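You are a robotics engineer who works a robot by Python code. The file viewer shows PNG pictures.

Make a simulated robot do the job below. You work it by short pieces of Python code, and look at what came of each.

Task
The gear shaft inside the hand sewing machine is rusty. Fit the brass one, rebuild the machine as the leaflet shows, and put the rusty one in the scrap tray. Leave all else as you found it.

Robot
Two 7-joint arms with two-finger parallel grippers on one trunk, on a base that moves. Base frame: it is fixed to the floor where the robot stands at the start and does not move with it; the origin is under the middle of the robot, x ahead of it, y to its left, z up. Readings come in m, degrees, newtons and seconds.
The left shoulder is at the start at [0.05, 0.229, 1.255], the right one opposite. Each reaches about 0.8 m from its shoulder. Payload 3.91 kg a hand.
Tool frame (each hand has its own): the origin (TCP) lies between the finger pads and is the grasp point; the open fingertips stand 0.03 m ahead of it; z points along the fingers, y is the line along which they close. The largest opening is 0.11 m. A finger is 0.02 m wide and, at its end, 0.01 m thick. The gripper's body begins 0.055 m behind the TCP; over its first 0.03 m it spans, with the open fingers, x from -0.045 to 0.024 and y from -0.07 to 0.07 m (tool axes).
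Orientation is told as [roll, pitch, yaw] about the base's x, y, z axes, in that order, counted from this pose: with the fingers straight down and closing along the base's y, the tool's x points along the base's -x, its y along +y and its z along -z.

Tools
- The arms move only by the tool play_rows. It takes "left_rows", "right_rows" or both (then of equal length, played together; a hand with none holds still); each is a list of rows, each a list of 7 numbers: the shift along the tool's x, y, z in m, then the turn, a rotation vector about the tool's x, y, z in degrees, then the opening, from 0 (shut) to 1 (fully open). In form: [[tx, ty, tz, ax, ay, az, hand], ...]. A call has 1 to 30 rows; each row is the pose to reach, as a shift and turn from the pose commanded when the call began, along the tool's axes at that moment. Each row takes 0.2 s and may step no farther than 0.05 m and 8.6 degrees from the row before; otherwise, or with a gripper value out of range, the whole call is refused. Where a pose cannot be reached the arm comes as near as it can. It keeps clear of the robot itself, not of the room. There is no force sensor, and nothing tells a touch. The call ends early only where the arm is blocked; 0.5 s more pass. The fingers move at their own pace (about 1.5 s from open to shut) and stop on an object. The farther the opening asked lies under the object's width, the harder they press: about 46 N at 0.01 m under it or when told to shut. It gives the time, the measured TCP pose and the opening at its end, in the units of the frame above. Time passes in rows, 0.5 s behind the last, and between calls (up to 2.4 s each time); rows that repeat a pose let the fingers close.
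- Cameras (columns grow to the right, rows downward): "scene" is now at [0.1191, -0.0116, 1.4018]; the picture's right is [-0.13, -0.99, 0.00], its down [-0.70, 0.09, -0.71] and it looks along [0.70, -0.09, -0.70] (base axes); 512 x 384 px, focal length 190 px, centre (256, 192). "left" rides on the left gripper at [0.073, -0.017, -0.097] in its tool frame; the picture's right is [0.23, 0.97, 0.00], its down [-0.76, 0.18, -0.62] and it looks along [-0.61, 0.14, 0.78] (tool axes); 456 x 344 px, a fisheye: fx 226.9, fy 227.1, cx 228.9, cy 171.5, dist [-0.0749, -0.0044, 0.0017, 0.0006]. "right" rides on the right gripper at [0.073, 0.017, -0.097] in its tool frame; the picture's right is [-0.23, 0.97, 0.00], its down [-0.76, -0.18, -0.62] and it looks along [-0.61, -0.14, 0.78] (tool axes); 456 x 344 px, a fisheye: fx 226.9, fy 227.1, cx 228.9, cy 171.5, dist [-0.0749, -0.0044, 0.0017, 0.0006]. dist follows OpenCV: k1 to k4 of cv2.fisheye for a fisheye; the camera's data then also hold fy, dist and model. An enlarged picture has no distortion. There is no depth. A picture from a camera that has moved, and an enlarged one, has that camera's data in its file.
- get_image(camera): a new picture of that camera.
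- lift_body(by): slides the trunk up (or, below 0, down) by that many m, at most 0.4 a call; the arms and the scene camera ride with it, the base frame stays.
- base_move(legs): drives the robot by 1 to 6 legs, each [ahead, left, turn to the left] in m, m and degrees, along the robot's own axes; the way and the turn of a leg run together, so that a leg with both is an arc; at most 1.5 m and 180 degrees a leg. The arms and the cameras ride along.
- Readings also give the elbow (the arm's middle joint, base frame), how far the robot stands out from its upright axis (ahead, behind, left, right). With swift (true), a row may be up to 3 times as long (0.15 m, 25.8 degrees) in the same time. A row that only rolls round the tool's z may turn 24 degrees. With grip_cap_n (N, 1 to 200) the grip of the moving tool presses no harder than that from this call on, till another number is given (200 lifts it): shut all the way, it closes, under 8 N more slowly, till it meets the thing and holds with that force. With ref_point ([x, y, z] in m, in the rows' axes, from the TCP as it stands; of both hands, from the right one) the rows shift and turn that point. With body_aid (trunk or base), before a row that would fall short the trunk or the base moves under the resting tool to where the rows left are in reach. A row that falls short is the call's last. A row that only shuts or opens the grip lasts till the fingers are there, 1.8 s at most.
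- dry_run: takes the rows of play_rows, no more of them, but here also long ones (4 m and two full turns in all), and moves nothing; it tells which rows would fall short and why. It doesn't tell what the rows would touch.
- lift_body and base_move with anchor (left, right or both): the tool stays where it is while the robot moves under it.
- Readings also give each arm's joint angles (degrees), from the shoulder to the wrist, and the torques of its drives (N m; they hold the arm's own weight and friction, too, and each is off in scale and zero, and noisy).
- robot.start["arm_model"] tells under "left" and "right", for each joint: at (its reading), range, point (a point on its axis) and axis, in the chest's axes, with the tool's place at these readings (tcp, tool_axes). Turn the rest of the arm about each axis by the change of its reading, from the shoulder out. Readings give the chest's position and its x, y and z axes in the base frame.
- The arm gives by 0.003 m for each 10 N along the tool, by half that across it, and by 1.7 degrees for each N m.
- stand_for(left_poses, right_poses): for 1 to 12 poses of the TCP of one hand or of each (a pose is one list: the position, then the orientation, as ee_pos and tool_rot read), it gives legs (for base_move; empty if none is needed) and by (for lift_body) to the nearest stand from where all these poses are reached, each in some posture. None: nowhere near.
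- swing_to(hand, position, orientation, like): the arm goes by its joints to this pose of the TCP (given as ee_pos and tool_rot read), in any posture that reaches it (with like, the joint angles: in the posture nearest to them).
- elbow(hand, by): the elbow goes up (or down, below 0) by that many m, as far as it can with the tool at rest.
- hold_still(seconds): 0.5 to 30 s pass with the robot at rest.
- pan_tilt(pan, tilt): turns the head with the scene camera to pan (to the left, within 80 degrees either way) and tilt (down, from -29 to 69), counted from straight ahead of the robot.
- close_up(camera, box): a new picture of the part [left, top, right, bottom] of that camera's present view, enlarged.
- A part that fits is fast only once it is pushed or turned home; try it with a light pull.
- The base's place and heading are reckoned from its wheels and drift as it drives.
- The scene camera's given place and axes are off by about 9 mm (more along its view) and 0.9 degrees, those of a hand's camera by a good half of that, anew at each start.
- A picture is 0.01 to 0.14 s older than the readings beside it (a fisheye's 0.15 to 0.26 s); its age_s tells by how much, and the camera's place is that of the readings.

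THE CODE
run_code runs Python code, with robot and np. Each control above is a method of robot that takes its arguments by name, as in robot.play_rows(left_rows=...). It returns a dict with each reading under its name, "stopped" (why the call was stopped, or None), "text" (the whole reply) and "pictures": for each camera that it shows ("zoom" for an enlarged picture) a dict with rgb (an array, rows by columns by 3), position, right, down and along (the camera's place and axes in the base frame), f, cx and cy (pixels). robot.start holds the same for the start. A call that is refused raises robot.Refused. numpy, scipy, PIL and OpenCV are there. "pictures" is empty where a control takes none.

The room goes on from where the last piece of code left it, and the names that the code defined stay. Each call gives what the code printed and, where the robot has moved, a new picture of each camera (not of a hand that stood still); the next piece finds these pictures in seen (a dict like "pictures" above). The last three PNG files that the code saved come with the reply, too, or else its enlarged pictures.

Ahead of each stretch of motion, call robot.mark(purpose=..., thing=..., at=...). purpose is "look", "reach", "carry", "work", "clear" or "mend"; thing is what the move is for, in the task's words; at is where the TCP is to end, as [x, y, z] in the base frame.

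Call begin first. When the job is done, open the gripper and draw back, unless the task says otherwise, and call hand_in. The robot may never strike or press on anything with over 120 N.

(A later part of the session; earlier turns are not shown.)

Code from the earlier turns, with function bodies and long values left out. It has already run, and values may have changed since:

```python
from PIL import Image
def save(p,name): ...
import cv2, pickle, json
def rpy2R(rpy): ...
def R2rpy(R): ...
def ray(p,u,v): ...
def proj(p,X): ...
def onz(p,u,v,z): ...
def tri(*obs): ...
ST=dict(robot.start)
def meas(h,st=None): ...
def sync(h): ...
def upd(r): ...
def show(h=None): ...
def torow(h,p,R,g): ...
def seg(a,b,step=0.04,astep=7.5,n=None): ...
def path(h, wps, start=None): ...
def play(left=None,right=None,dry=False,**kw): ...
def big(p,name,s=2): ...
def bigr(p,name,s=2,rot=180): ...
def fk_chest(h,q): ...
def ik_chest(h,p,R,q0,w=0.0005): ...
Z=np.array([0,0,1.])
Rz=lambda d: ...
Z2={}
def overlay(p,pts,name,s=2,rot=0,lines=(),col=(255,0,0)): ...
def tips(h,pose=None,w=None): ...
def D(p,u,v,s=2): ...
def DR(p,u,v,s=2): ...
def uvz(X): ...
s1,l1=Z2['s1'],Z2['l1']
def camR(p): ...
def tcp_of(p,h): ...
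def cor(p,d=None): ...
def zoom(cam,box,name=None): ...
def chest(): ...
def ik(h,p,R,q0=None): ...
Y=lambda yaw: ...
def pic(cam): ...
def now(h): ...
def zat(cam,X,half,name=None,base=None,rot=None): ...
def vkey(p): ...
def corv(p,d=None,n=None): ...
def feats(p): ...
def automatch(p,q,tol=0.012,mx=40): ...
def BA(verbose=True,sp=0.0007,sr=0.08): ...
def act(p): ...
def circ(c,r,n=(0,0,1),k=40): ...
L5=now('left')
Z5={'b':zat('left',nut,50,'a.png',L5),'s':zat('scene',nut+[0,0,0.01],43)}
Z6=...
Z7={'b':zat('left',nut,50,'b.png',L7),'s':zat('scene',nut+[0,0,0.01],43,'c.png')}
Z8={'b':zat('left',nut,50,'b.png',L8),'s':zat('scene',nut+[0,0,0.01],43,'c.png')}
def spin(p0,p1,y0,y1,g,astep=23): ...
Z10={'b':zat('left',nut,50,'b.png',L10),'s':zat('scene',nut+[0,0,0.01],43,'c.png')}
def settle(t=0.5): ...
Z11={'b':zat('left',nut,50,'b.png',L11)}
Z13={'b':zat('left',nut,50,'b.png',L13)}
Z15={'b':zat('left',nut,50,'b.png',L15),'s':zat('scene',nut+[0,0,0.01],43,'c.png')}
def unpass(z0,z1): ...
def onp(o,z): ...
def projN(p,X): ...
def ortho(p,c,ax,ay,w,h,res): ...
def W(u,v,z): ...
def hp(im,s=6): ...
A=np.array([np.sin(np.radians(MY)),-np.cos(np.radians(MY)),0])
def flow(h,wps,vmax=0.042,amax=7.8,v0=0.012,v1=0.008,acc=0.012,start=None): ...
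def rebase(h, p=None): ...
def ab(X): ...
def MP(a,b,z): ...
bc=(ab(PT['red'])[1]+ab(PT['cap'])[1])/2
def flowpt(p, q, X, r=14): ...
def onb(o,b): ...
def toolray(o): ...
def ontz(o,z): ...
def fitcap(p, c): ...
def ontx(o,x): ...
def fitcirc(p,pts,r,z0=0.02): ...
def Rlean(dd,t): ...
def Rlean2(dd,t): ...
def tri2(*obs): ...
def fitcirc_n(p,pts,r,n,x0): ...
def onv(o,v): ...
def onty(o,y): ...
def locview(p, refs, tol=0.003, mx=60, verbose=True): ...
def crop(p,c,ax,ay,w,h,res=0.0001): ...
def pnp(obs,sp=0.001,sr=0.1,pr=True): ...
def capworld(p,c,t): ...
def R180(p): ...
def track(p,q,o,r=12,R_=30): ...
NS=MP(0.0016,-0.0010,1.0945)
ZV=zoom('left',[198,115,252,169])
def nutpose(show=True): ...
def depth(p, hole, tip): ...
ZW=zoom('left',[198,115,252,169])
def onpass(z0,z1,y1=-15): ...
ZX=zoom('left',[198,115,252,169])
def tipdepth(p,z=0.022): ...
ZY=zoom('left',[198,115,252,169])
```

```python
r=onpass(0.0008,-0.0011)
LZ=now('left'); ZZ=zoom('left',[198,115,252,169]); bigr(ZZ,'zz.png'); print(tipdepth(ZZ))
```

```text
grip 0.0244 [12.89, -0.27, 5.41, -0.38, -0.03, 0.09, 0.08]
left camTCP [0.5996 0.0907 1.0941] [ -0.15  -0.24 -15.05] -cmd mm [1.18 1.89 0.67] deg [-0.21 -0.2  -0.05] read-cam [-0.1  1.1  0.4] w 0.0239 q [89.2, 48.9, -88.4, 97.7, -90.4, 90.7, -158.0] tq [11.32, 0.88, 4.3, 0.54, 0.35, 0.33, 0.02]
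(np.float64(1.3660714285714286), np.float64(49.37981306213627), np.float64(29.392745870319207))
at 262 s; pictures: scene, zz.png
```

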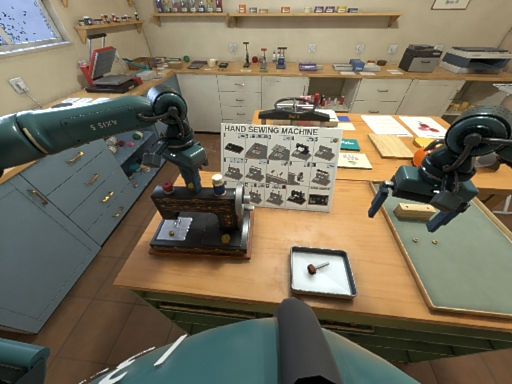

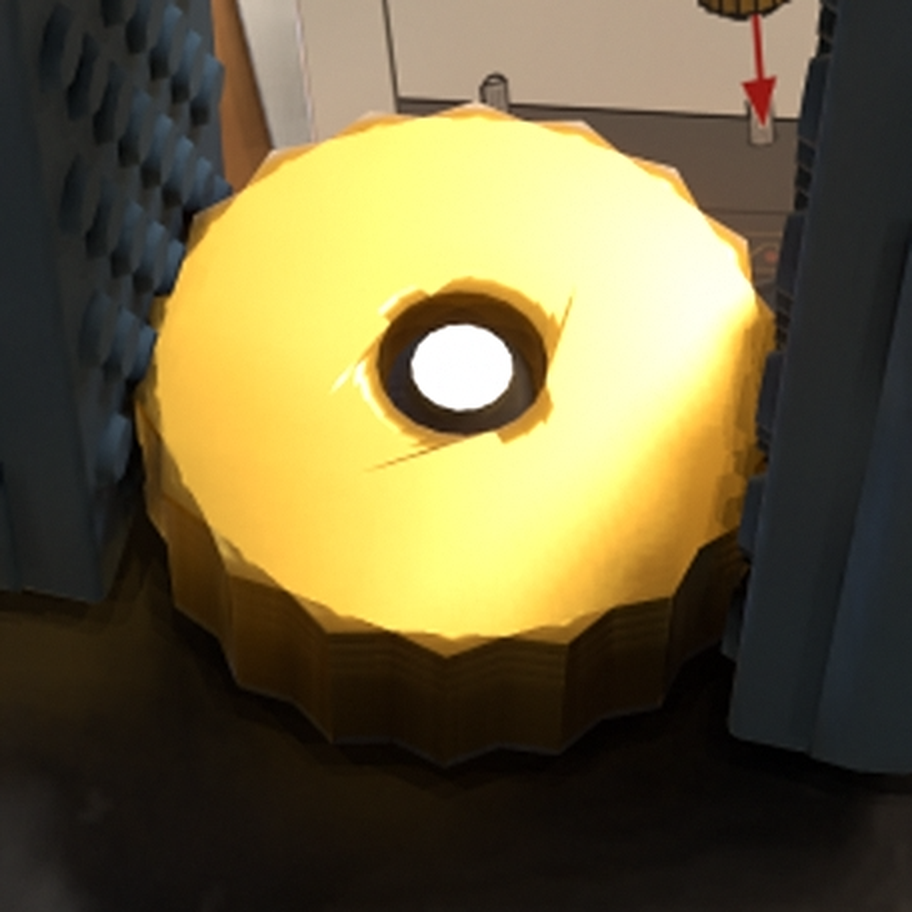

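```python
p1=NS+[0,0,-0.0002]; YB=265
robot.mark(purpose='work',thing='thumb nut of the top cover',at=[float(x) for x in NS+[0,0,-0.0015]])
r=play(left=[(p1,Y(-15),0.34)]+spin(p1,p1,-15,YB,0.34)+[(p1,Y(YB),0.0)]); print('grip',ST['left_gripper_width'],ST['left_joint torques'])
Za0=zoom('left',[198,115,252,169]); bigr(Za0,'za0.png')
if not r['stopped'] and 0.023<ST['left_gripper_width']<0.027:
    r=play(left=spin(p1-[0,0,0.0005],NS+[0,0,-0.0013],YB,YB-160,0.0,astep=20))
La1=now('left'); Za1=zoom('left',[198,115,252,169]); bigr(Za1,'za1.png')
```

```text
grip 0.0241 [12.77, 1.09, 5.8, 0.39, -0.08, -0.01, -0.01]
left camTCP [0.5986 0.0922 1.0937] [  0.09   0.22 105.1 ] -cmd mm [0.23 3.35 0.55] deg [-0.24  0.03  0.1 ] read-cam [ 0.4 -0.5  1.7] w 0.0242 q [83.1, 48.6, -80.1, 97.6, -93.7, 95.0, -38.0] tq [11.91, 0.75, 4.5, 0.74, 0.34, 0.31, -0.1]
at 268 s; pictures: scene, left, za0.png, za1.png
```

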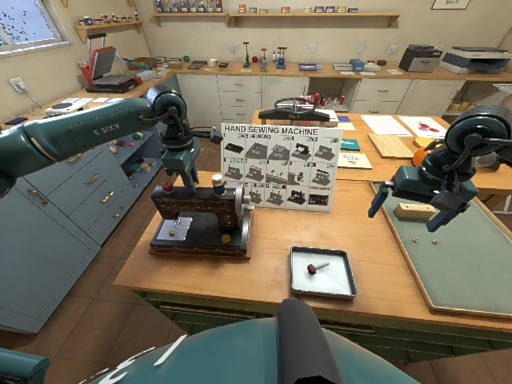

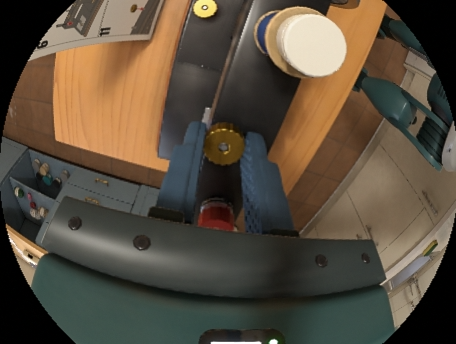

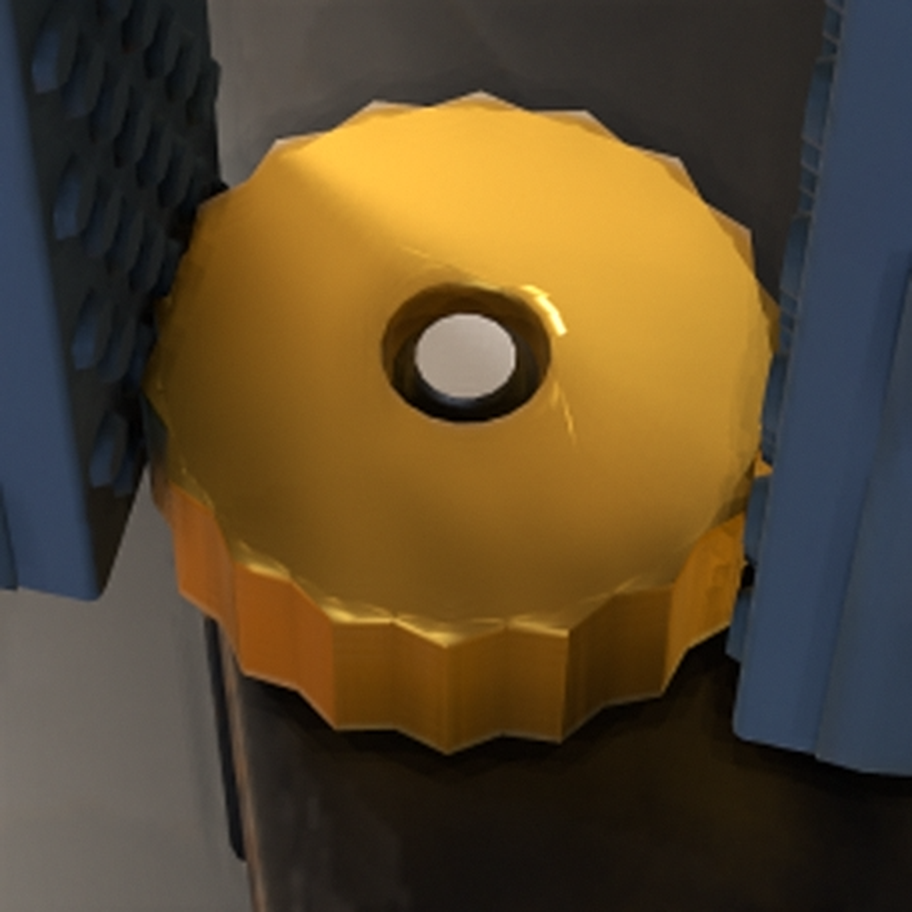

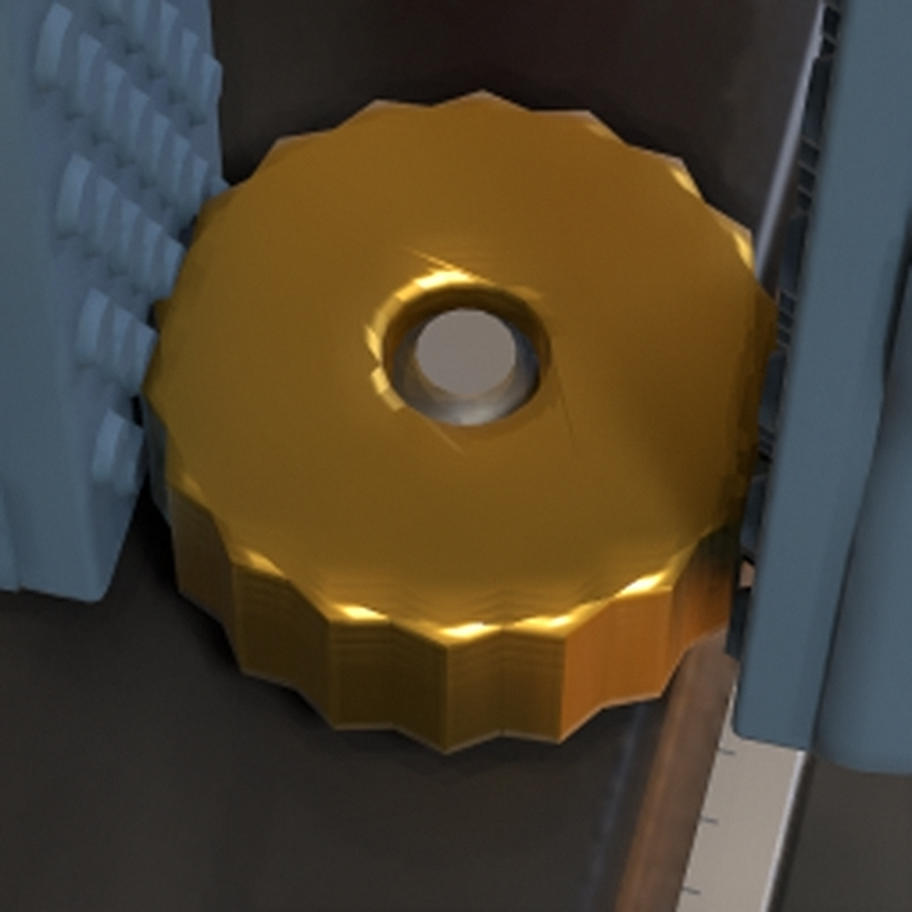

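```python
pz=NS+[0,0,-0.0014]
r=play(left=spin(pz,pz,105,75,0.0,astep=10))
La2=now('left'); Za2=zoom('left',[198,115,252,169]); bigr(Za2,'za2.png')
```

```text
left camTCP [0.5989 0.0928 1.0946] [ 0.    0.13 75.08] -cmd mm [0.47 3.99 1.53] deg [-0.13  0.04  0.08] read-cam [ 0.2 -1.1  0.7] w 0.0242 q [83.1, 48.5, -80.2, 97.5, -93.7, 95.1, -68.2] tq [11.88, 0.58, 4.71, 1.0, 0.38, 0.32, -0.2]
at 269 s; pictures: scene, left, za2.png
```

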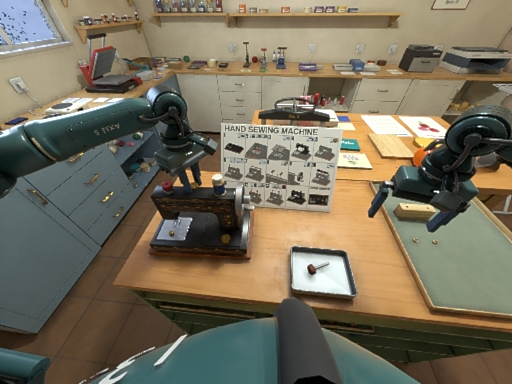

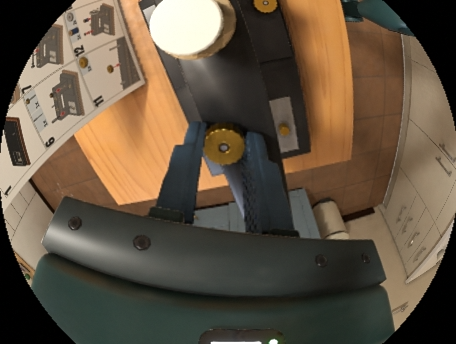

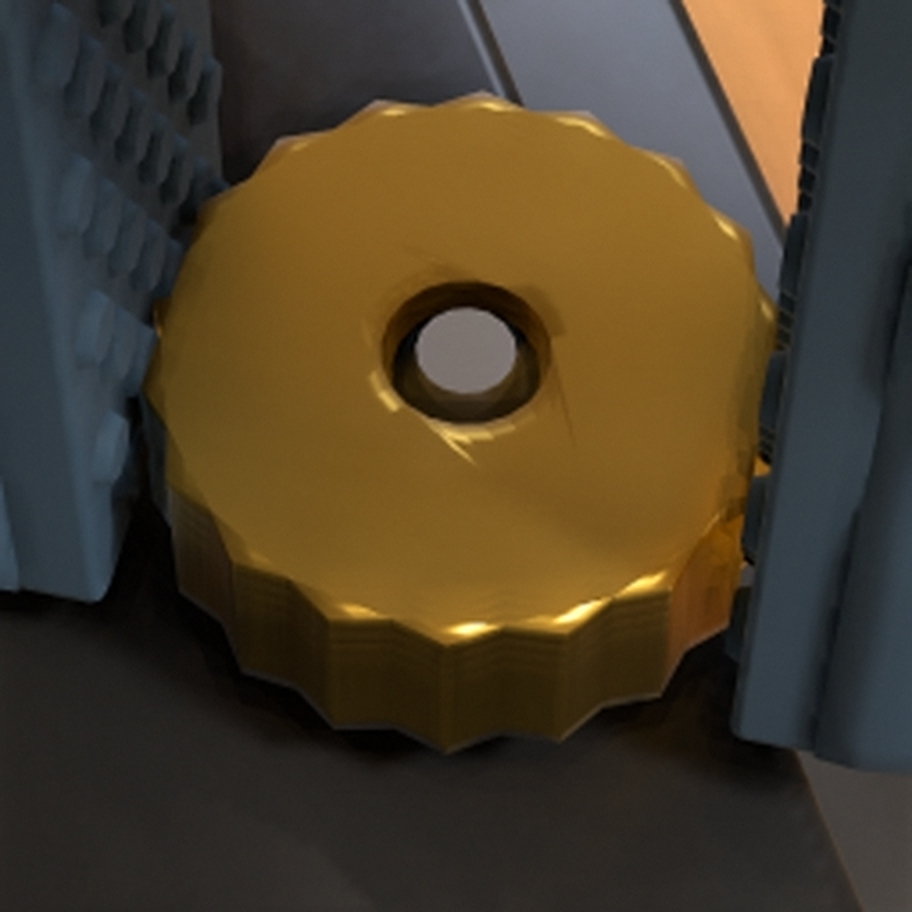

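```python
print('L5 yaw',R2rpy(tcp_of(L5,'left')[1]))
r=play(left=spin(pz,pz,75,51,0.0,astep=8))
La3=now('left'); Za3=zoom('left',[198,115,252,169]); bigr(Za3,'za3.png')
```

```text
L5 yaw [  0.0373  -0.1729 -14.87  ]
left camTCP [0.6005 0.0914 1.0946] [-0.14  0.12 51.23] -cmd mm [2.06 2.51 1.5 ] deg [-0.18 -0.04  0.23] read-cam [-1.3  0.2  0.7] w 0.0242 q [83.2, 48.5, -80.2, 97.6, -93.8, 95.1, -91.8] tq [12.16, 1.0, 4.36, 1.16, 0.34, 0.34, -0.27]
at 270 s; pictures: scene, left, za3.png
```

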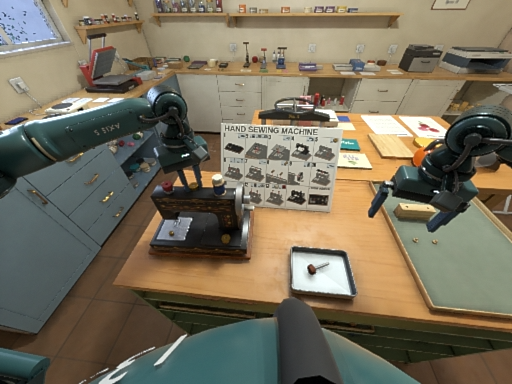

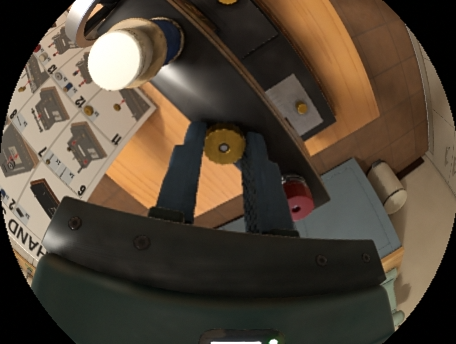

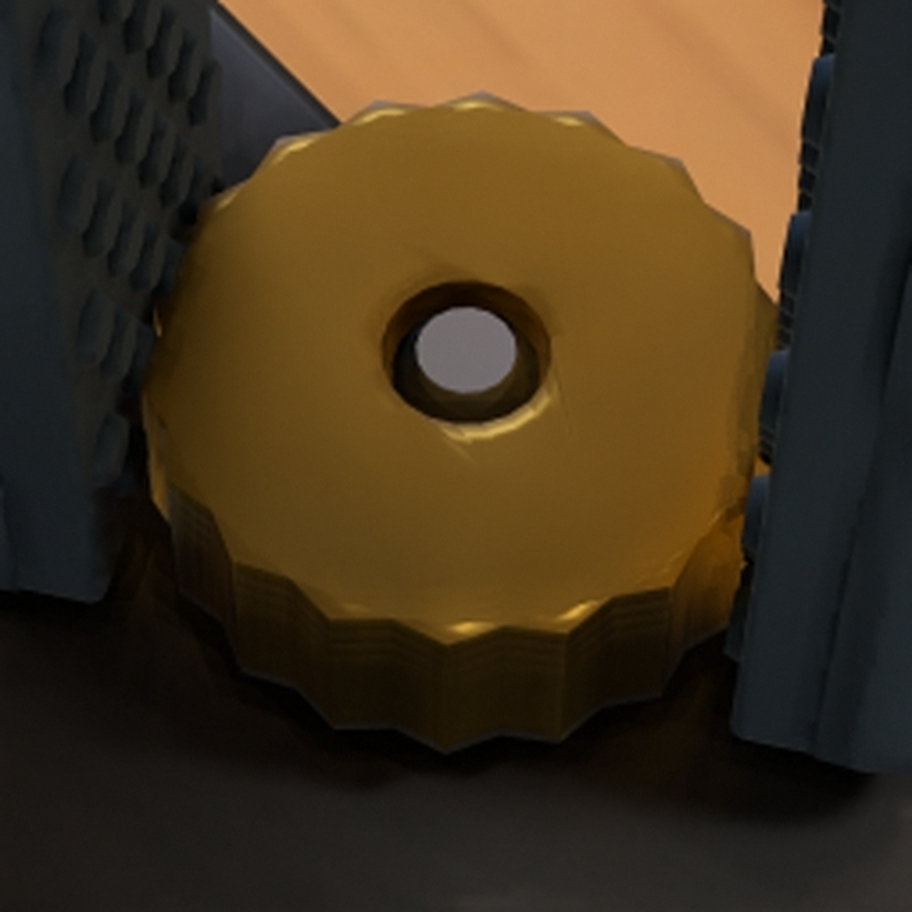

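```python
r=play(left=spin(pz,pz,51,21,0.0,astep=10))
La4=now('left'); Za4=zoom('left',[198,115,252,169]); bigr(Za4,'za4.png')
```

```text
left camTCP [0.5979 0.0914 1.0941] [-0.1  -0.21 21.6 ] -cmd mm [-0.55  2.53  1.04] deg [-0.02 -0.23  0.6 ] read-cam [1.2 0.2 1.2] w 0.0242 q [83.2, 48.6, -80.3, 97.8, -94.0, 94.9, -121.4] tq [11.91, 1.21, 4.65, 1.25, 0.41, 0.3, -0.35]
at 271 s; pictures: scene, left, za4.png
```

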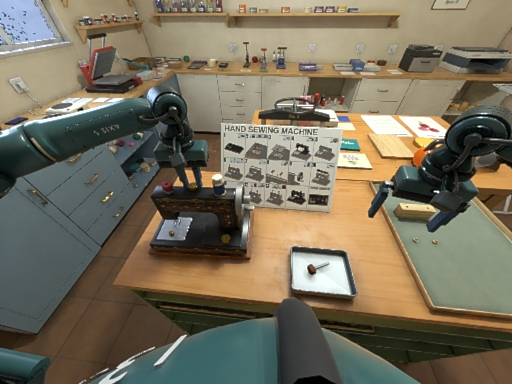

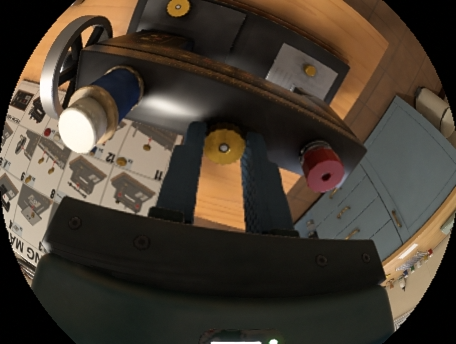

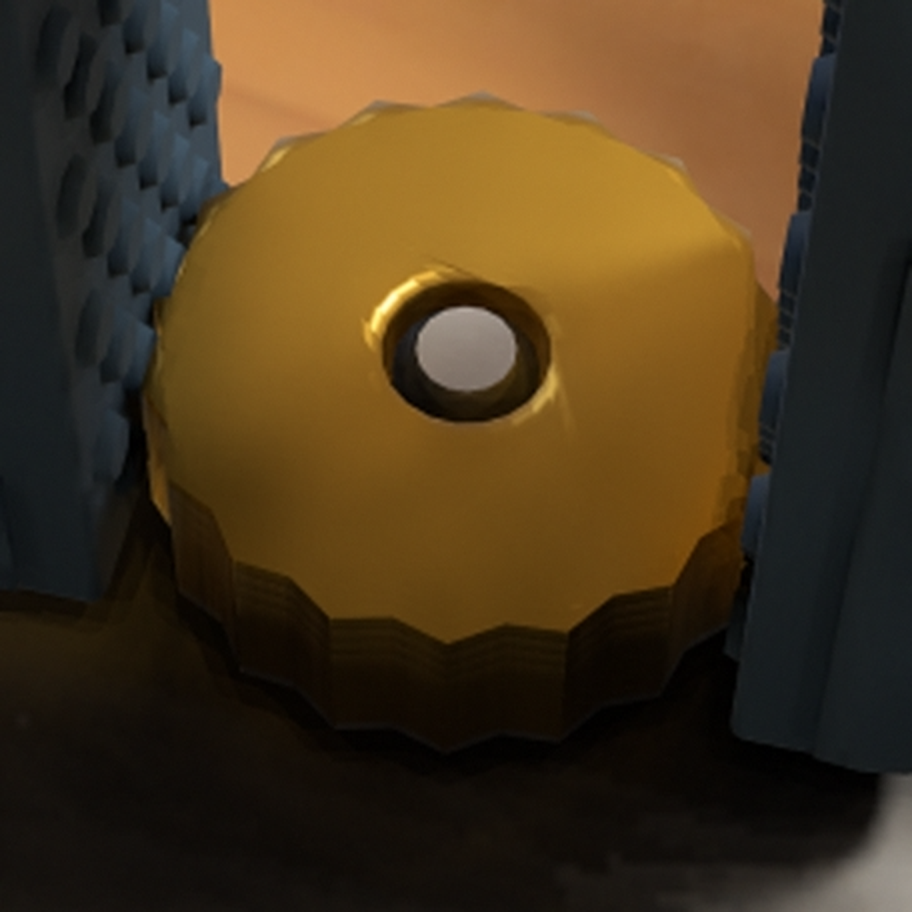

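```python
def rect(p,z=0.0215,half=0.006,res=0.00002):
    # view of the nut's top plane in the tool frame
    t_=tcp_of(p,'left'); c_=t_[0]+t_[1]@[0,0,z]
    return ortho(cor(p),c_,-t_[1][:,1],t_[1][:,0],2*half,2*half,res)
ims=[rect(p,half=0.007,res=0.00003) for p in (Z5['b'],Z6['b'],Z7['b'],Za1,Za3,Za4)]
print(ims[0].shape)
Image.fromarray(np.vstack([np.hstack(ims[:3]),np.hstack(ims[3:])])).save('cmp.png')
```

```text
(466, 466, 3)
at 271 s; pictures: cmp.png
```

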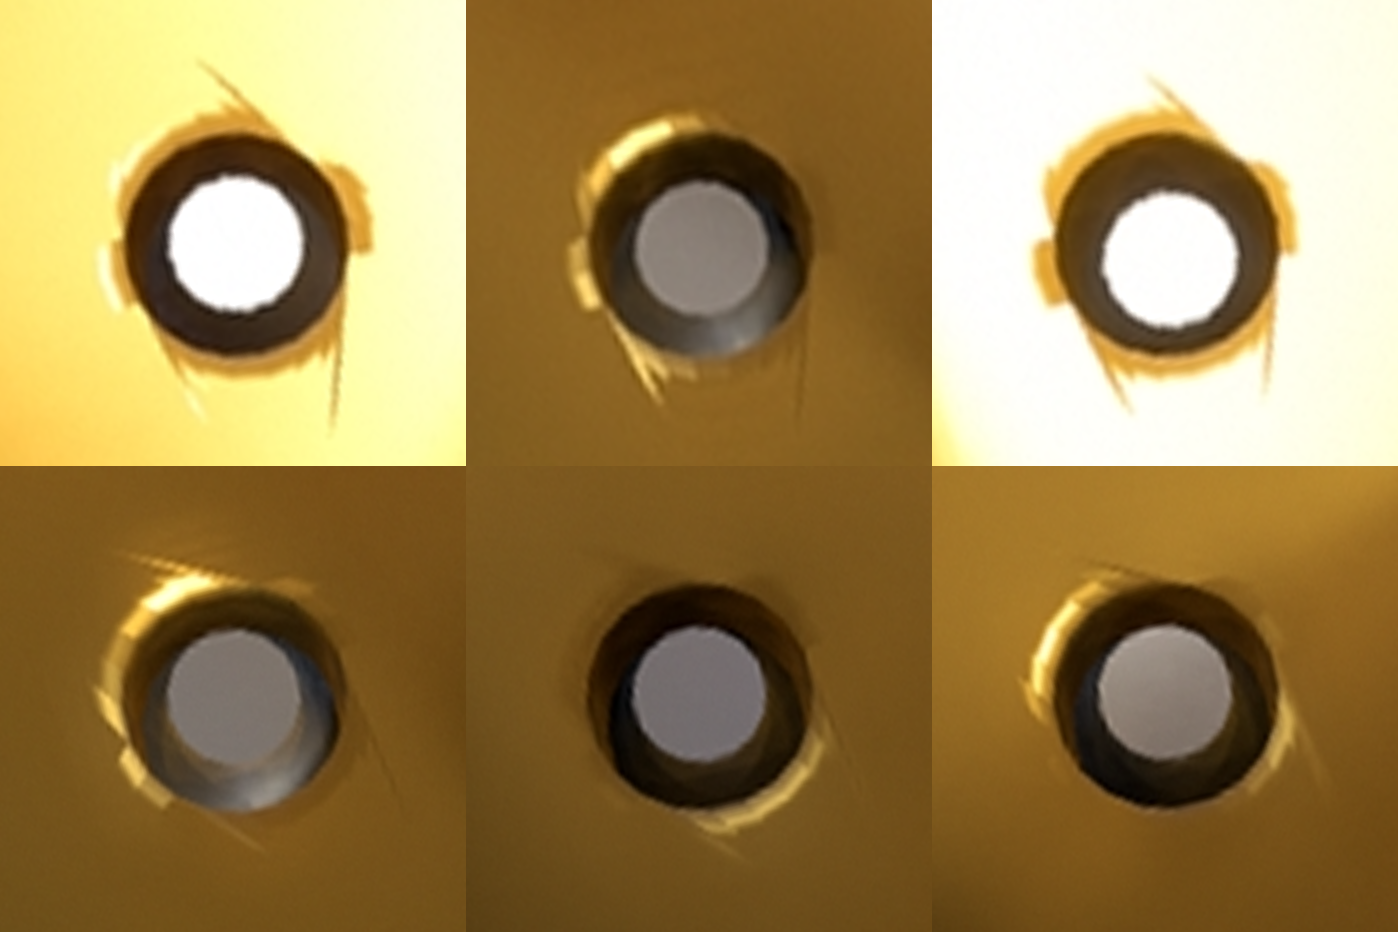

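```python
r=play(left=spin(pz,pz,21,-15,0.0,astep=9))
La5=now('left'); Za5=zoom('left',[198,115,252,169]); bigr(Za5,'za5.png')
Za5s=zat('scene',MP(0.02,bc,1.04),58,'za5s.png')
```

```text
left camTCP [0.5977 0.092  1.0928] [  0.11   0.03 -14.94] -cmd mm [-0.75  3.18 -0.31] deg [0.11 0.   0.06] read-cam [ 0.5 -0.4  1. ] w 0.0244 q [83.3, 48.4, -80.5, 97.7, -93.9, 95.1, -157.8] tq [13.38, -0.29, 5.47, 0.66, 0.47, -0.26, -0.04]
at 272 s; pictures: scene, left, za5.png, za5s.png
```

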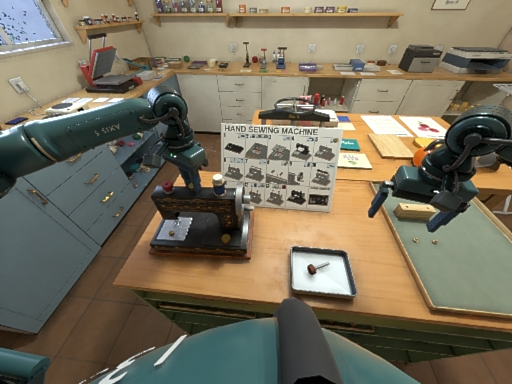

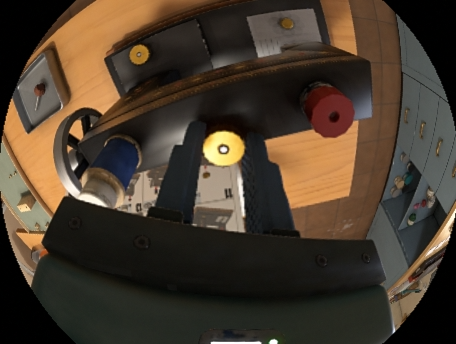

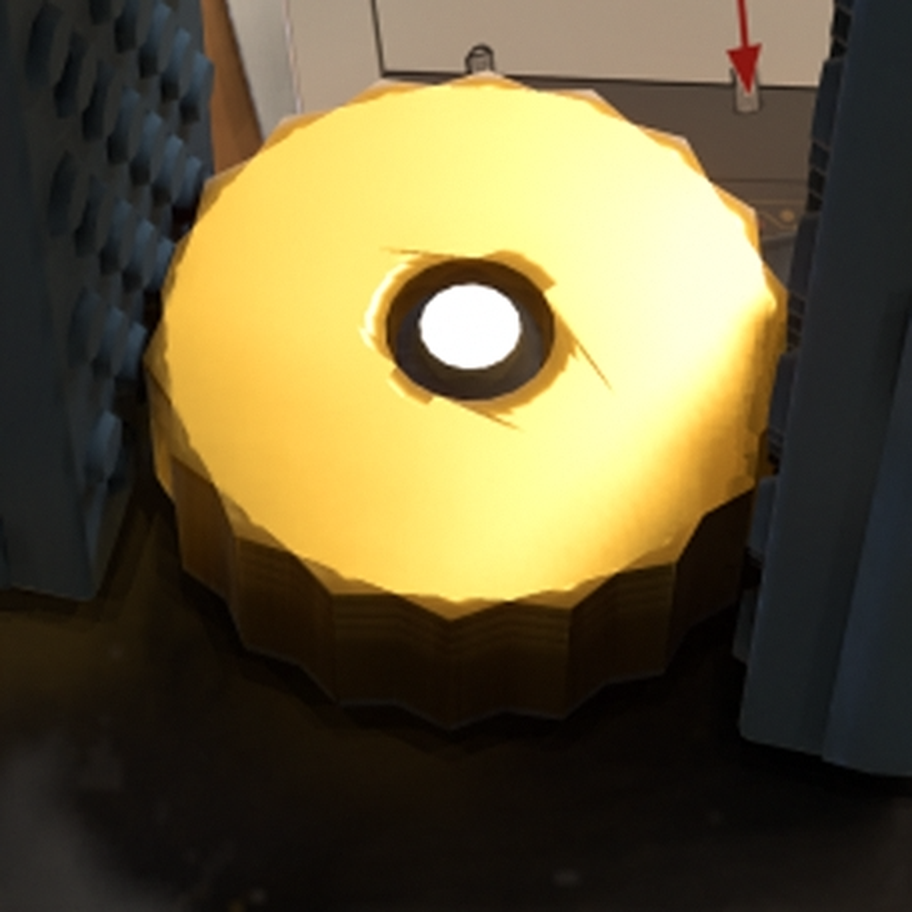

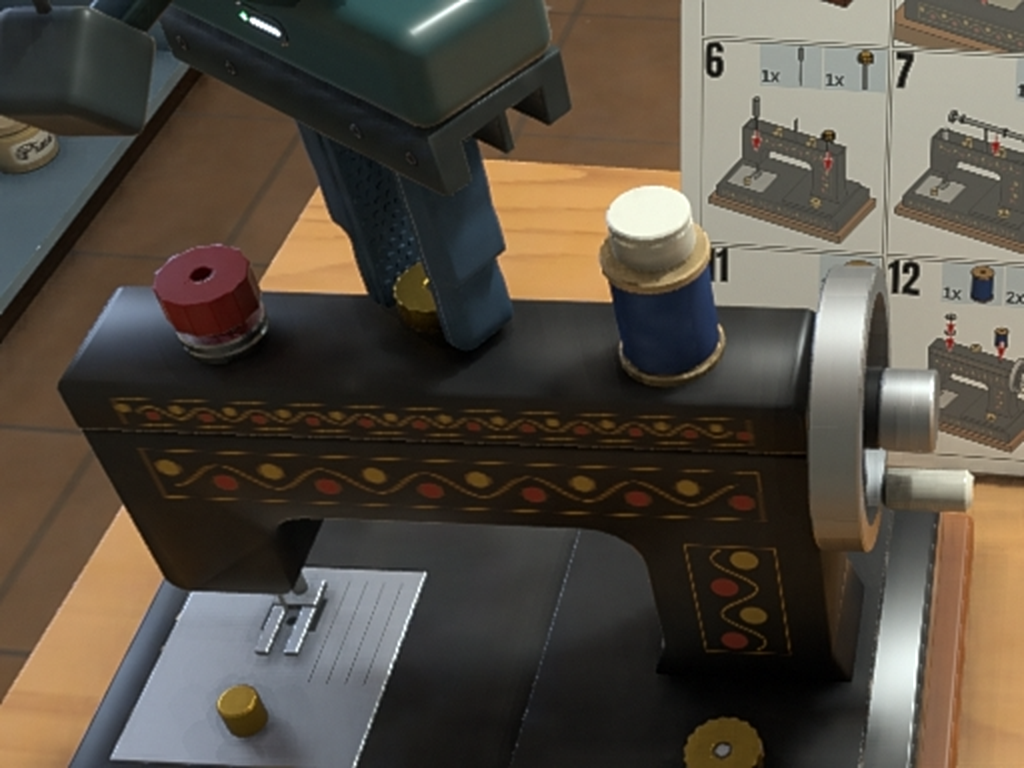

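```python
robot.mark(purpose='work',thing='thumb nut of the top cover',at=[float(x) for x in pz+[0,0,0.0035]])
r=play(left=[(pz+[0,0,0.0035],Y(-15),0.0)])
La6=now('left'); Za6=zoom('left',[198,115,252,169]); bigr(Za6,'za6.png')
Za6s=zat('scene',MP(0.02,bc,1.04),58,'za6s.png')
```

```text
left camTCP [0.599  0.0914 1.093 ] [  0.02   0.23 -15.02] -cmd mm [ 0.58  2.51 -3.59] deg [ 0.08  0.22 -0.02] read-cam [-0.7  0.3  0.8] w 0.0244 q [83.3, 48.5, -80.5, 97.7, -93.8, 95.3, -157.9] tq [15.42, 1.53, 7.97, 0.79, 0.04, -0.13, -0.04]
at 273 s; pictures: scene, za6.png, za6s.png
```

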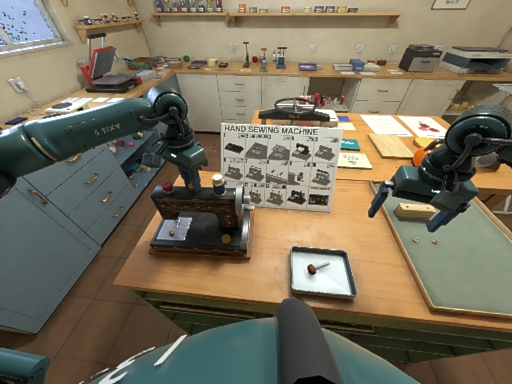

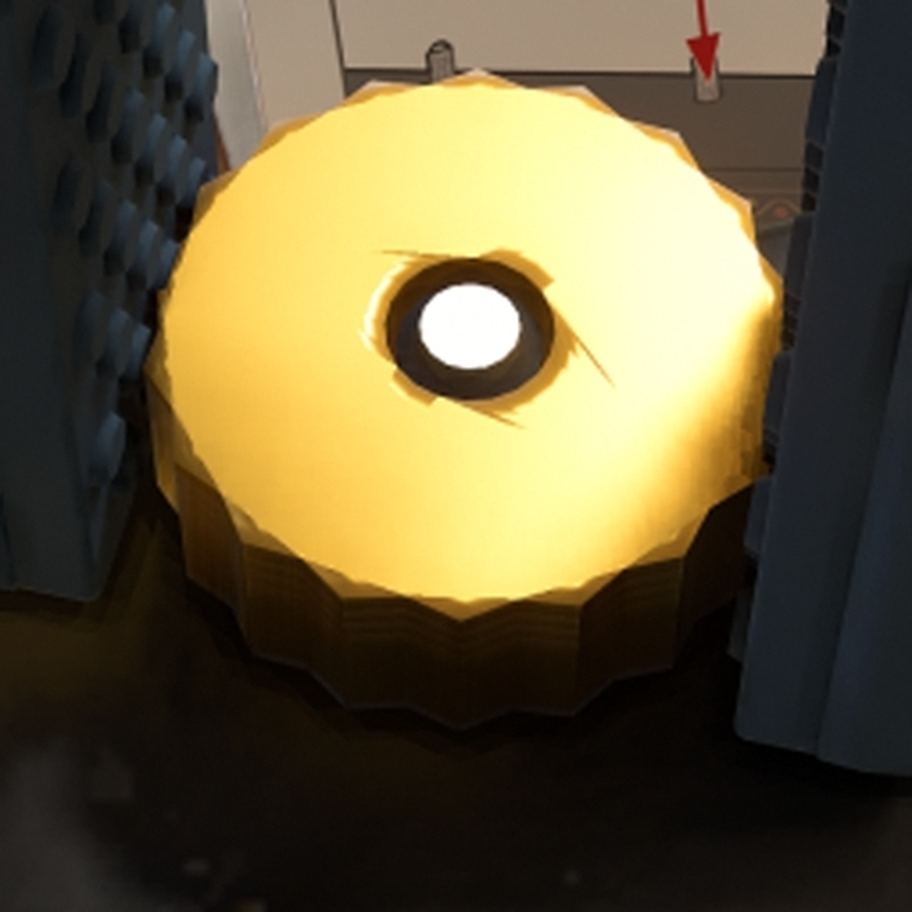

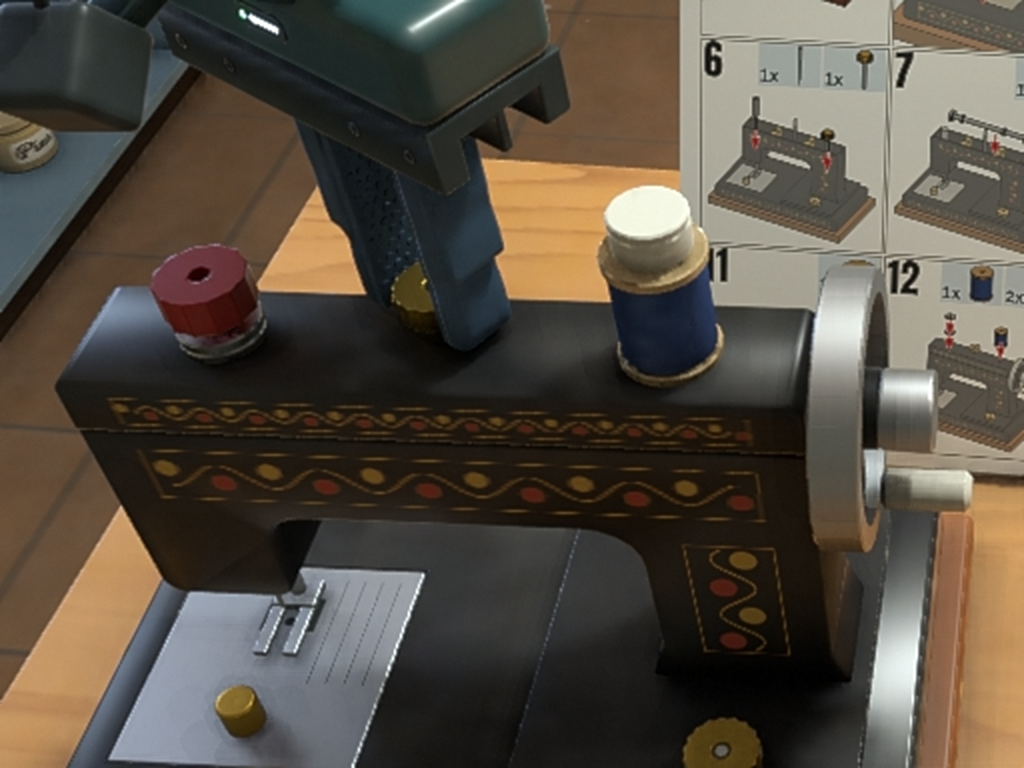

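```python
END=W(0.06,-0.02,1.17)
P=flow('left',[dict(p=pz+[0,0,0.05],g=0.45),dict(p=MP(-0.05,-0.06,1.17),g=0.8),dict(p=END,g=1.0)],v0=0.010,v1=0.01,start=(pz,Y(-15),0.36))
d=play(left=P,dry=True)
if 'every row is in reach' in d['text']:
    robot.mark(purpose='clear',thing='thumb nut of the top cover',at=[float(x) for x in END])
    r=play(left=[(pz,Y(-15),0.0),(pz,Y(-15),0.36)]+P)
    print(ST['left_gripper_width'],ST['left_ee_pos'])
    Zend=zat('scene',MP(0.02,bc,0.99),85,'zend.png'); big(pic('scene'),'full.png')
    ref=[p for p in (Z2.values() if isinstance(Z2,dict) else []) ]
    print({k:(v['cam']) for k,v in Z2.items()}); big(s1,'s1.png')
```

```text
left hand would fall short: row 9, 10, 11 (row 9: joint 7 at its end (1 is at the shoulder); short by 0.011 m and 0.0 degrees; another posture of the arm reaches the last pose; with body_aid the robot looks for a place from which the rows are in reach)
at 273 s; pictures: scene
```

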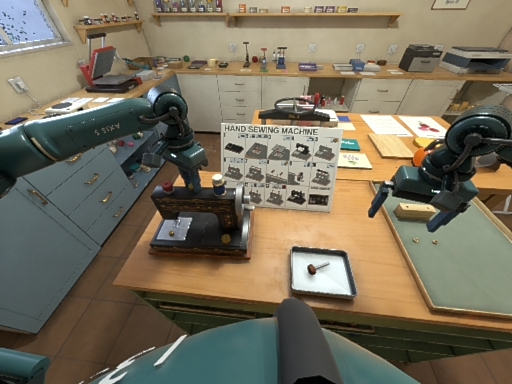

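```python
END=W(0.07,-0.03,1.17)
P=flow('left',[dict(p=pz+[0,0,0.05],g=0.45),dict(p=MP(-0.05,-0.06,1.17),g=0.8,R=Y(0)),dict(p=END,g=1.0,R=Y(20))],v0=0.010,v1=0.01,start=(pz,Y(-15),0.36))
d=play(left=P,dry=True)
if 'every row is in reach' in d['text']:
    robot.mark(purpose='clear',thing='thumb nut of the top cover',at=[float(x) for x in END])
    r=play(left=[(pz,Y(-15),0.0),(pz,Y(-15),0.36)]+P)
    print(ST['left_gripper_width'],ST['left_ee_pos'])
    Zend=zat('scene',MP(0.02,bc,0.99),85,'zend.png'); big(pic('scene'),'full.png')
    print({k:(v['cam']) for k,v in Z2.items()}); big(s1,'s1.png')
```

```text
every row is in reach
0.1085 [0.4179, 0.2412, 1.1689]
{'s1': 'scene', 'l1': 'left', 's2': 'scene', 'r1': 'right', 's3': 'scene', 's4': 'scene'}
at 276 s; pictures: scene, left, zend.png, full.png, s1.png
```

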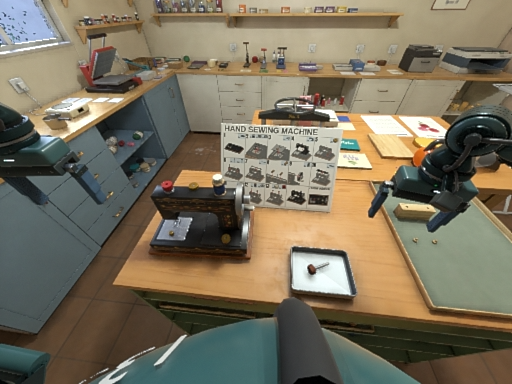

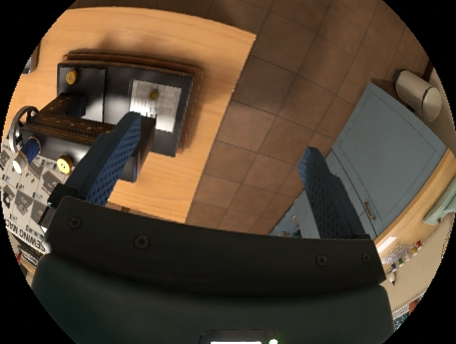

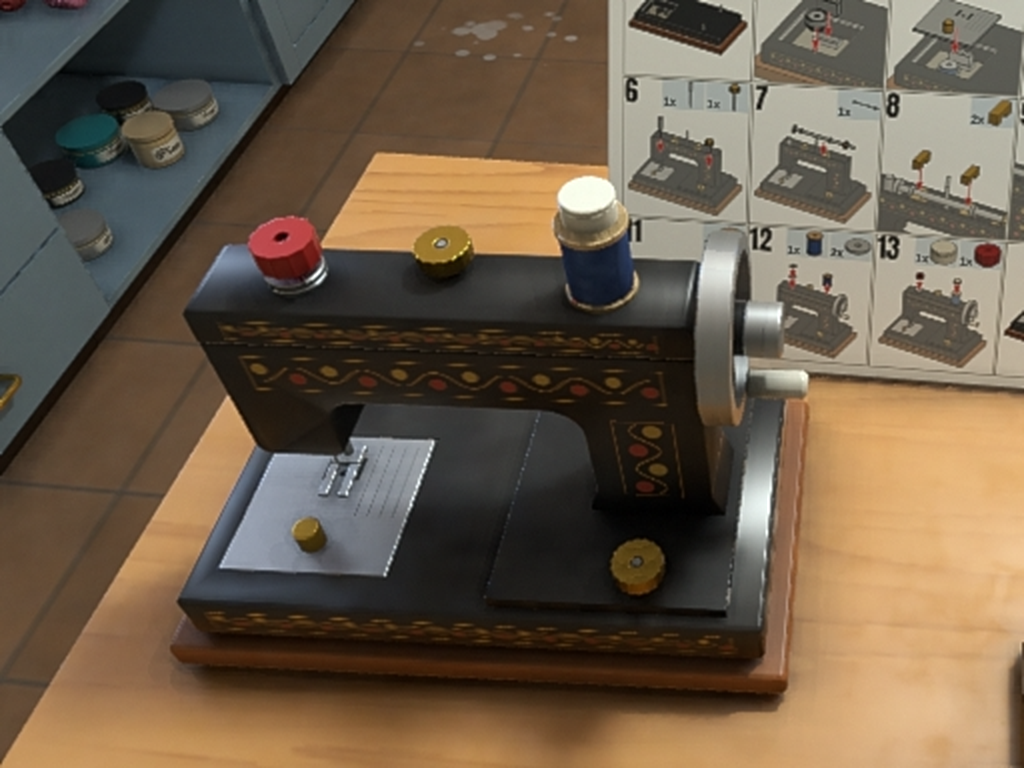

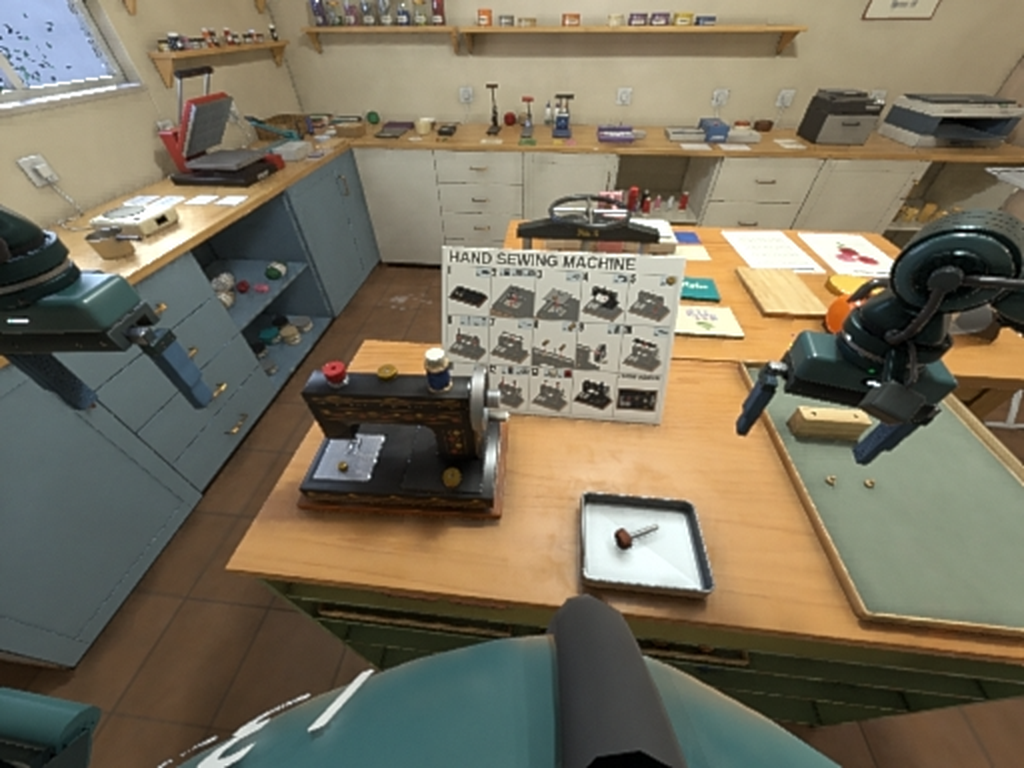

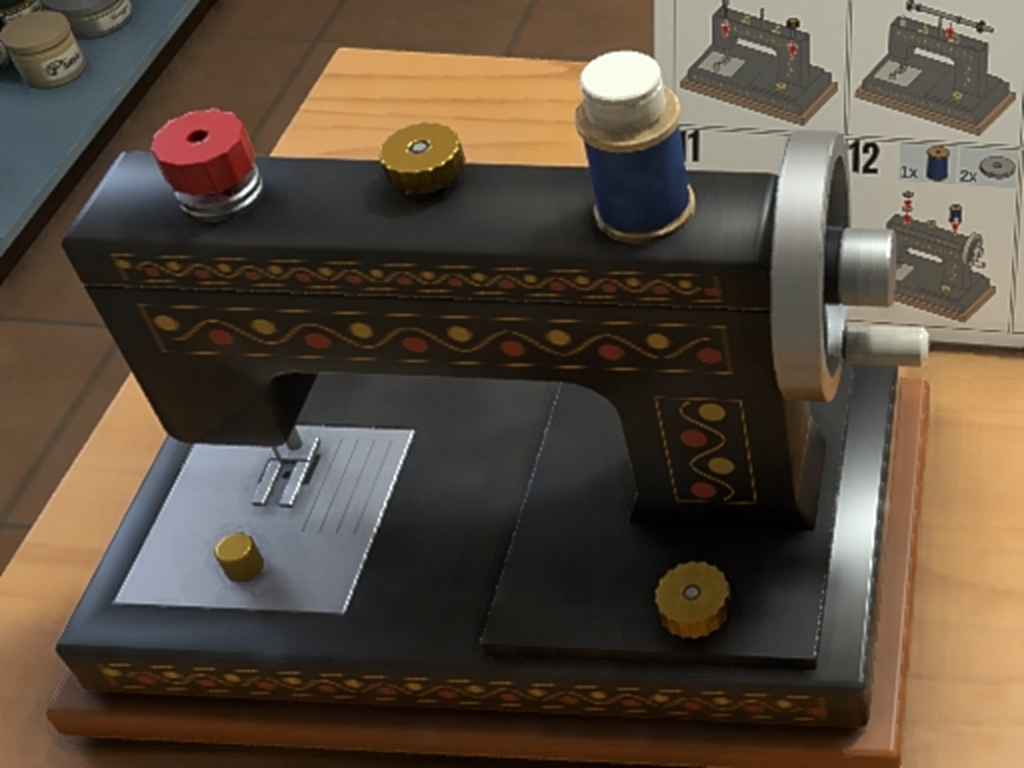

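```python
Ze=zat('scene',MP(0.02,bc,1.05),60)
Image.fromarray(np.vstack([ortho(corv(p),MP(0.02,-0.0127,1.06),A,-Z,0.30,0.13,0.00028) for p in (s1,Ze)])).save('c.png')
zt=zoom('scene',[270,170,500,330],'ztray.png')
print(ST['right_gripper_width'],ST['left_gripper_width'],ST['right_ee_pos'],ST['left_ee_pos'])
big(robot.start['pictures']['scene'],'start.png')
```

```text
0.109 0.1085 [0.6482, -0.4176, 1.0999] [0.4179, 0.2412, 1.1689]
at 276 s; pictures: c.png, ztray.png, start.png
```

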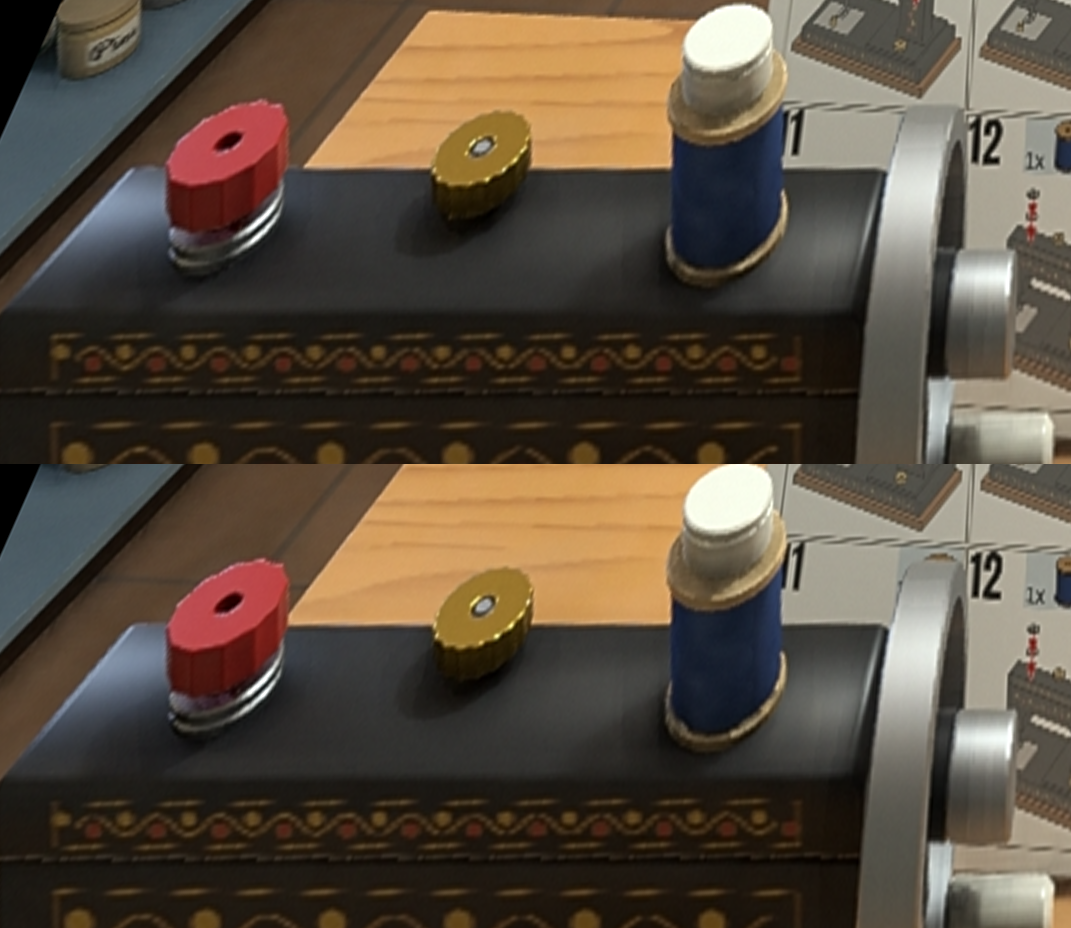

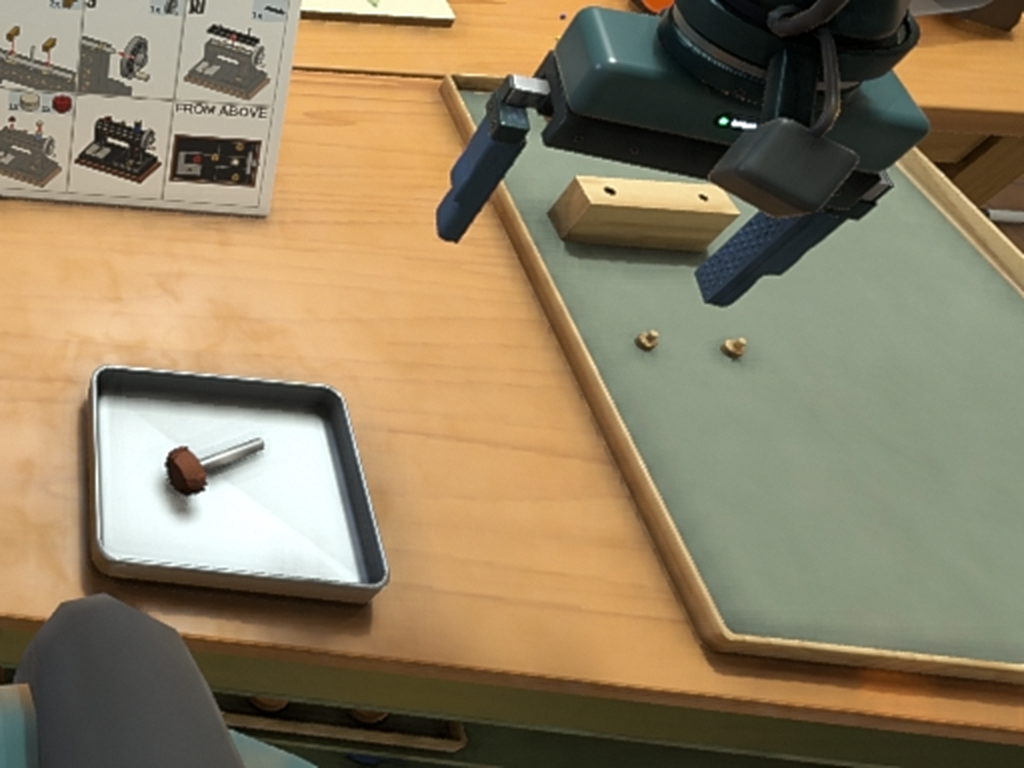

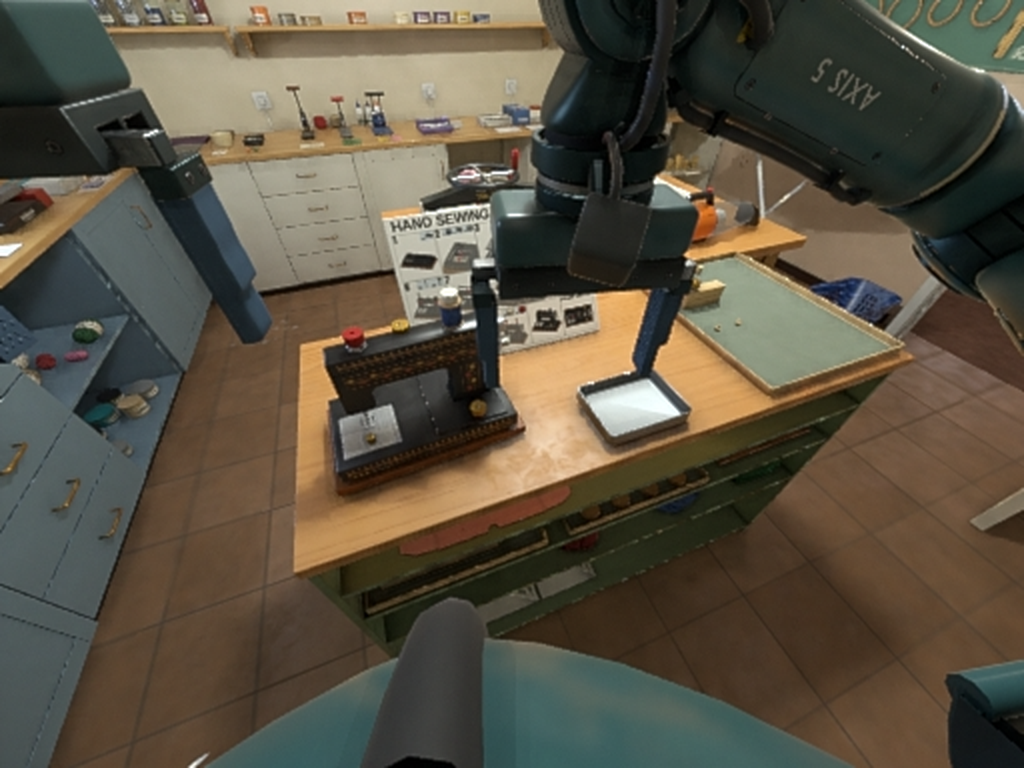

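Request:
hand_in()

```text
Handed in.
```

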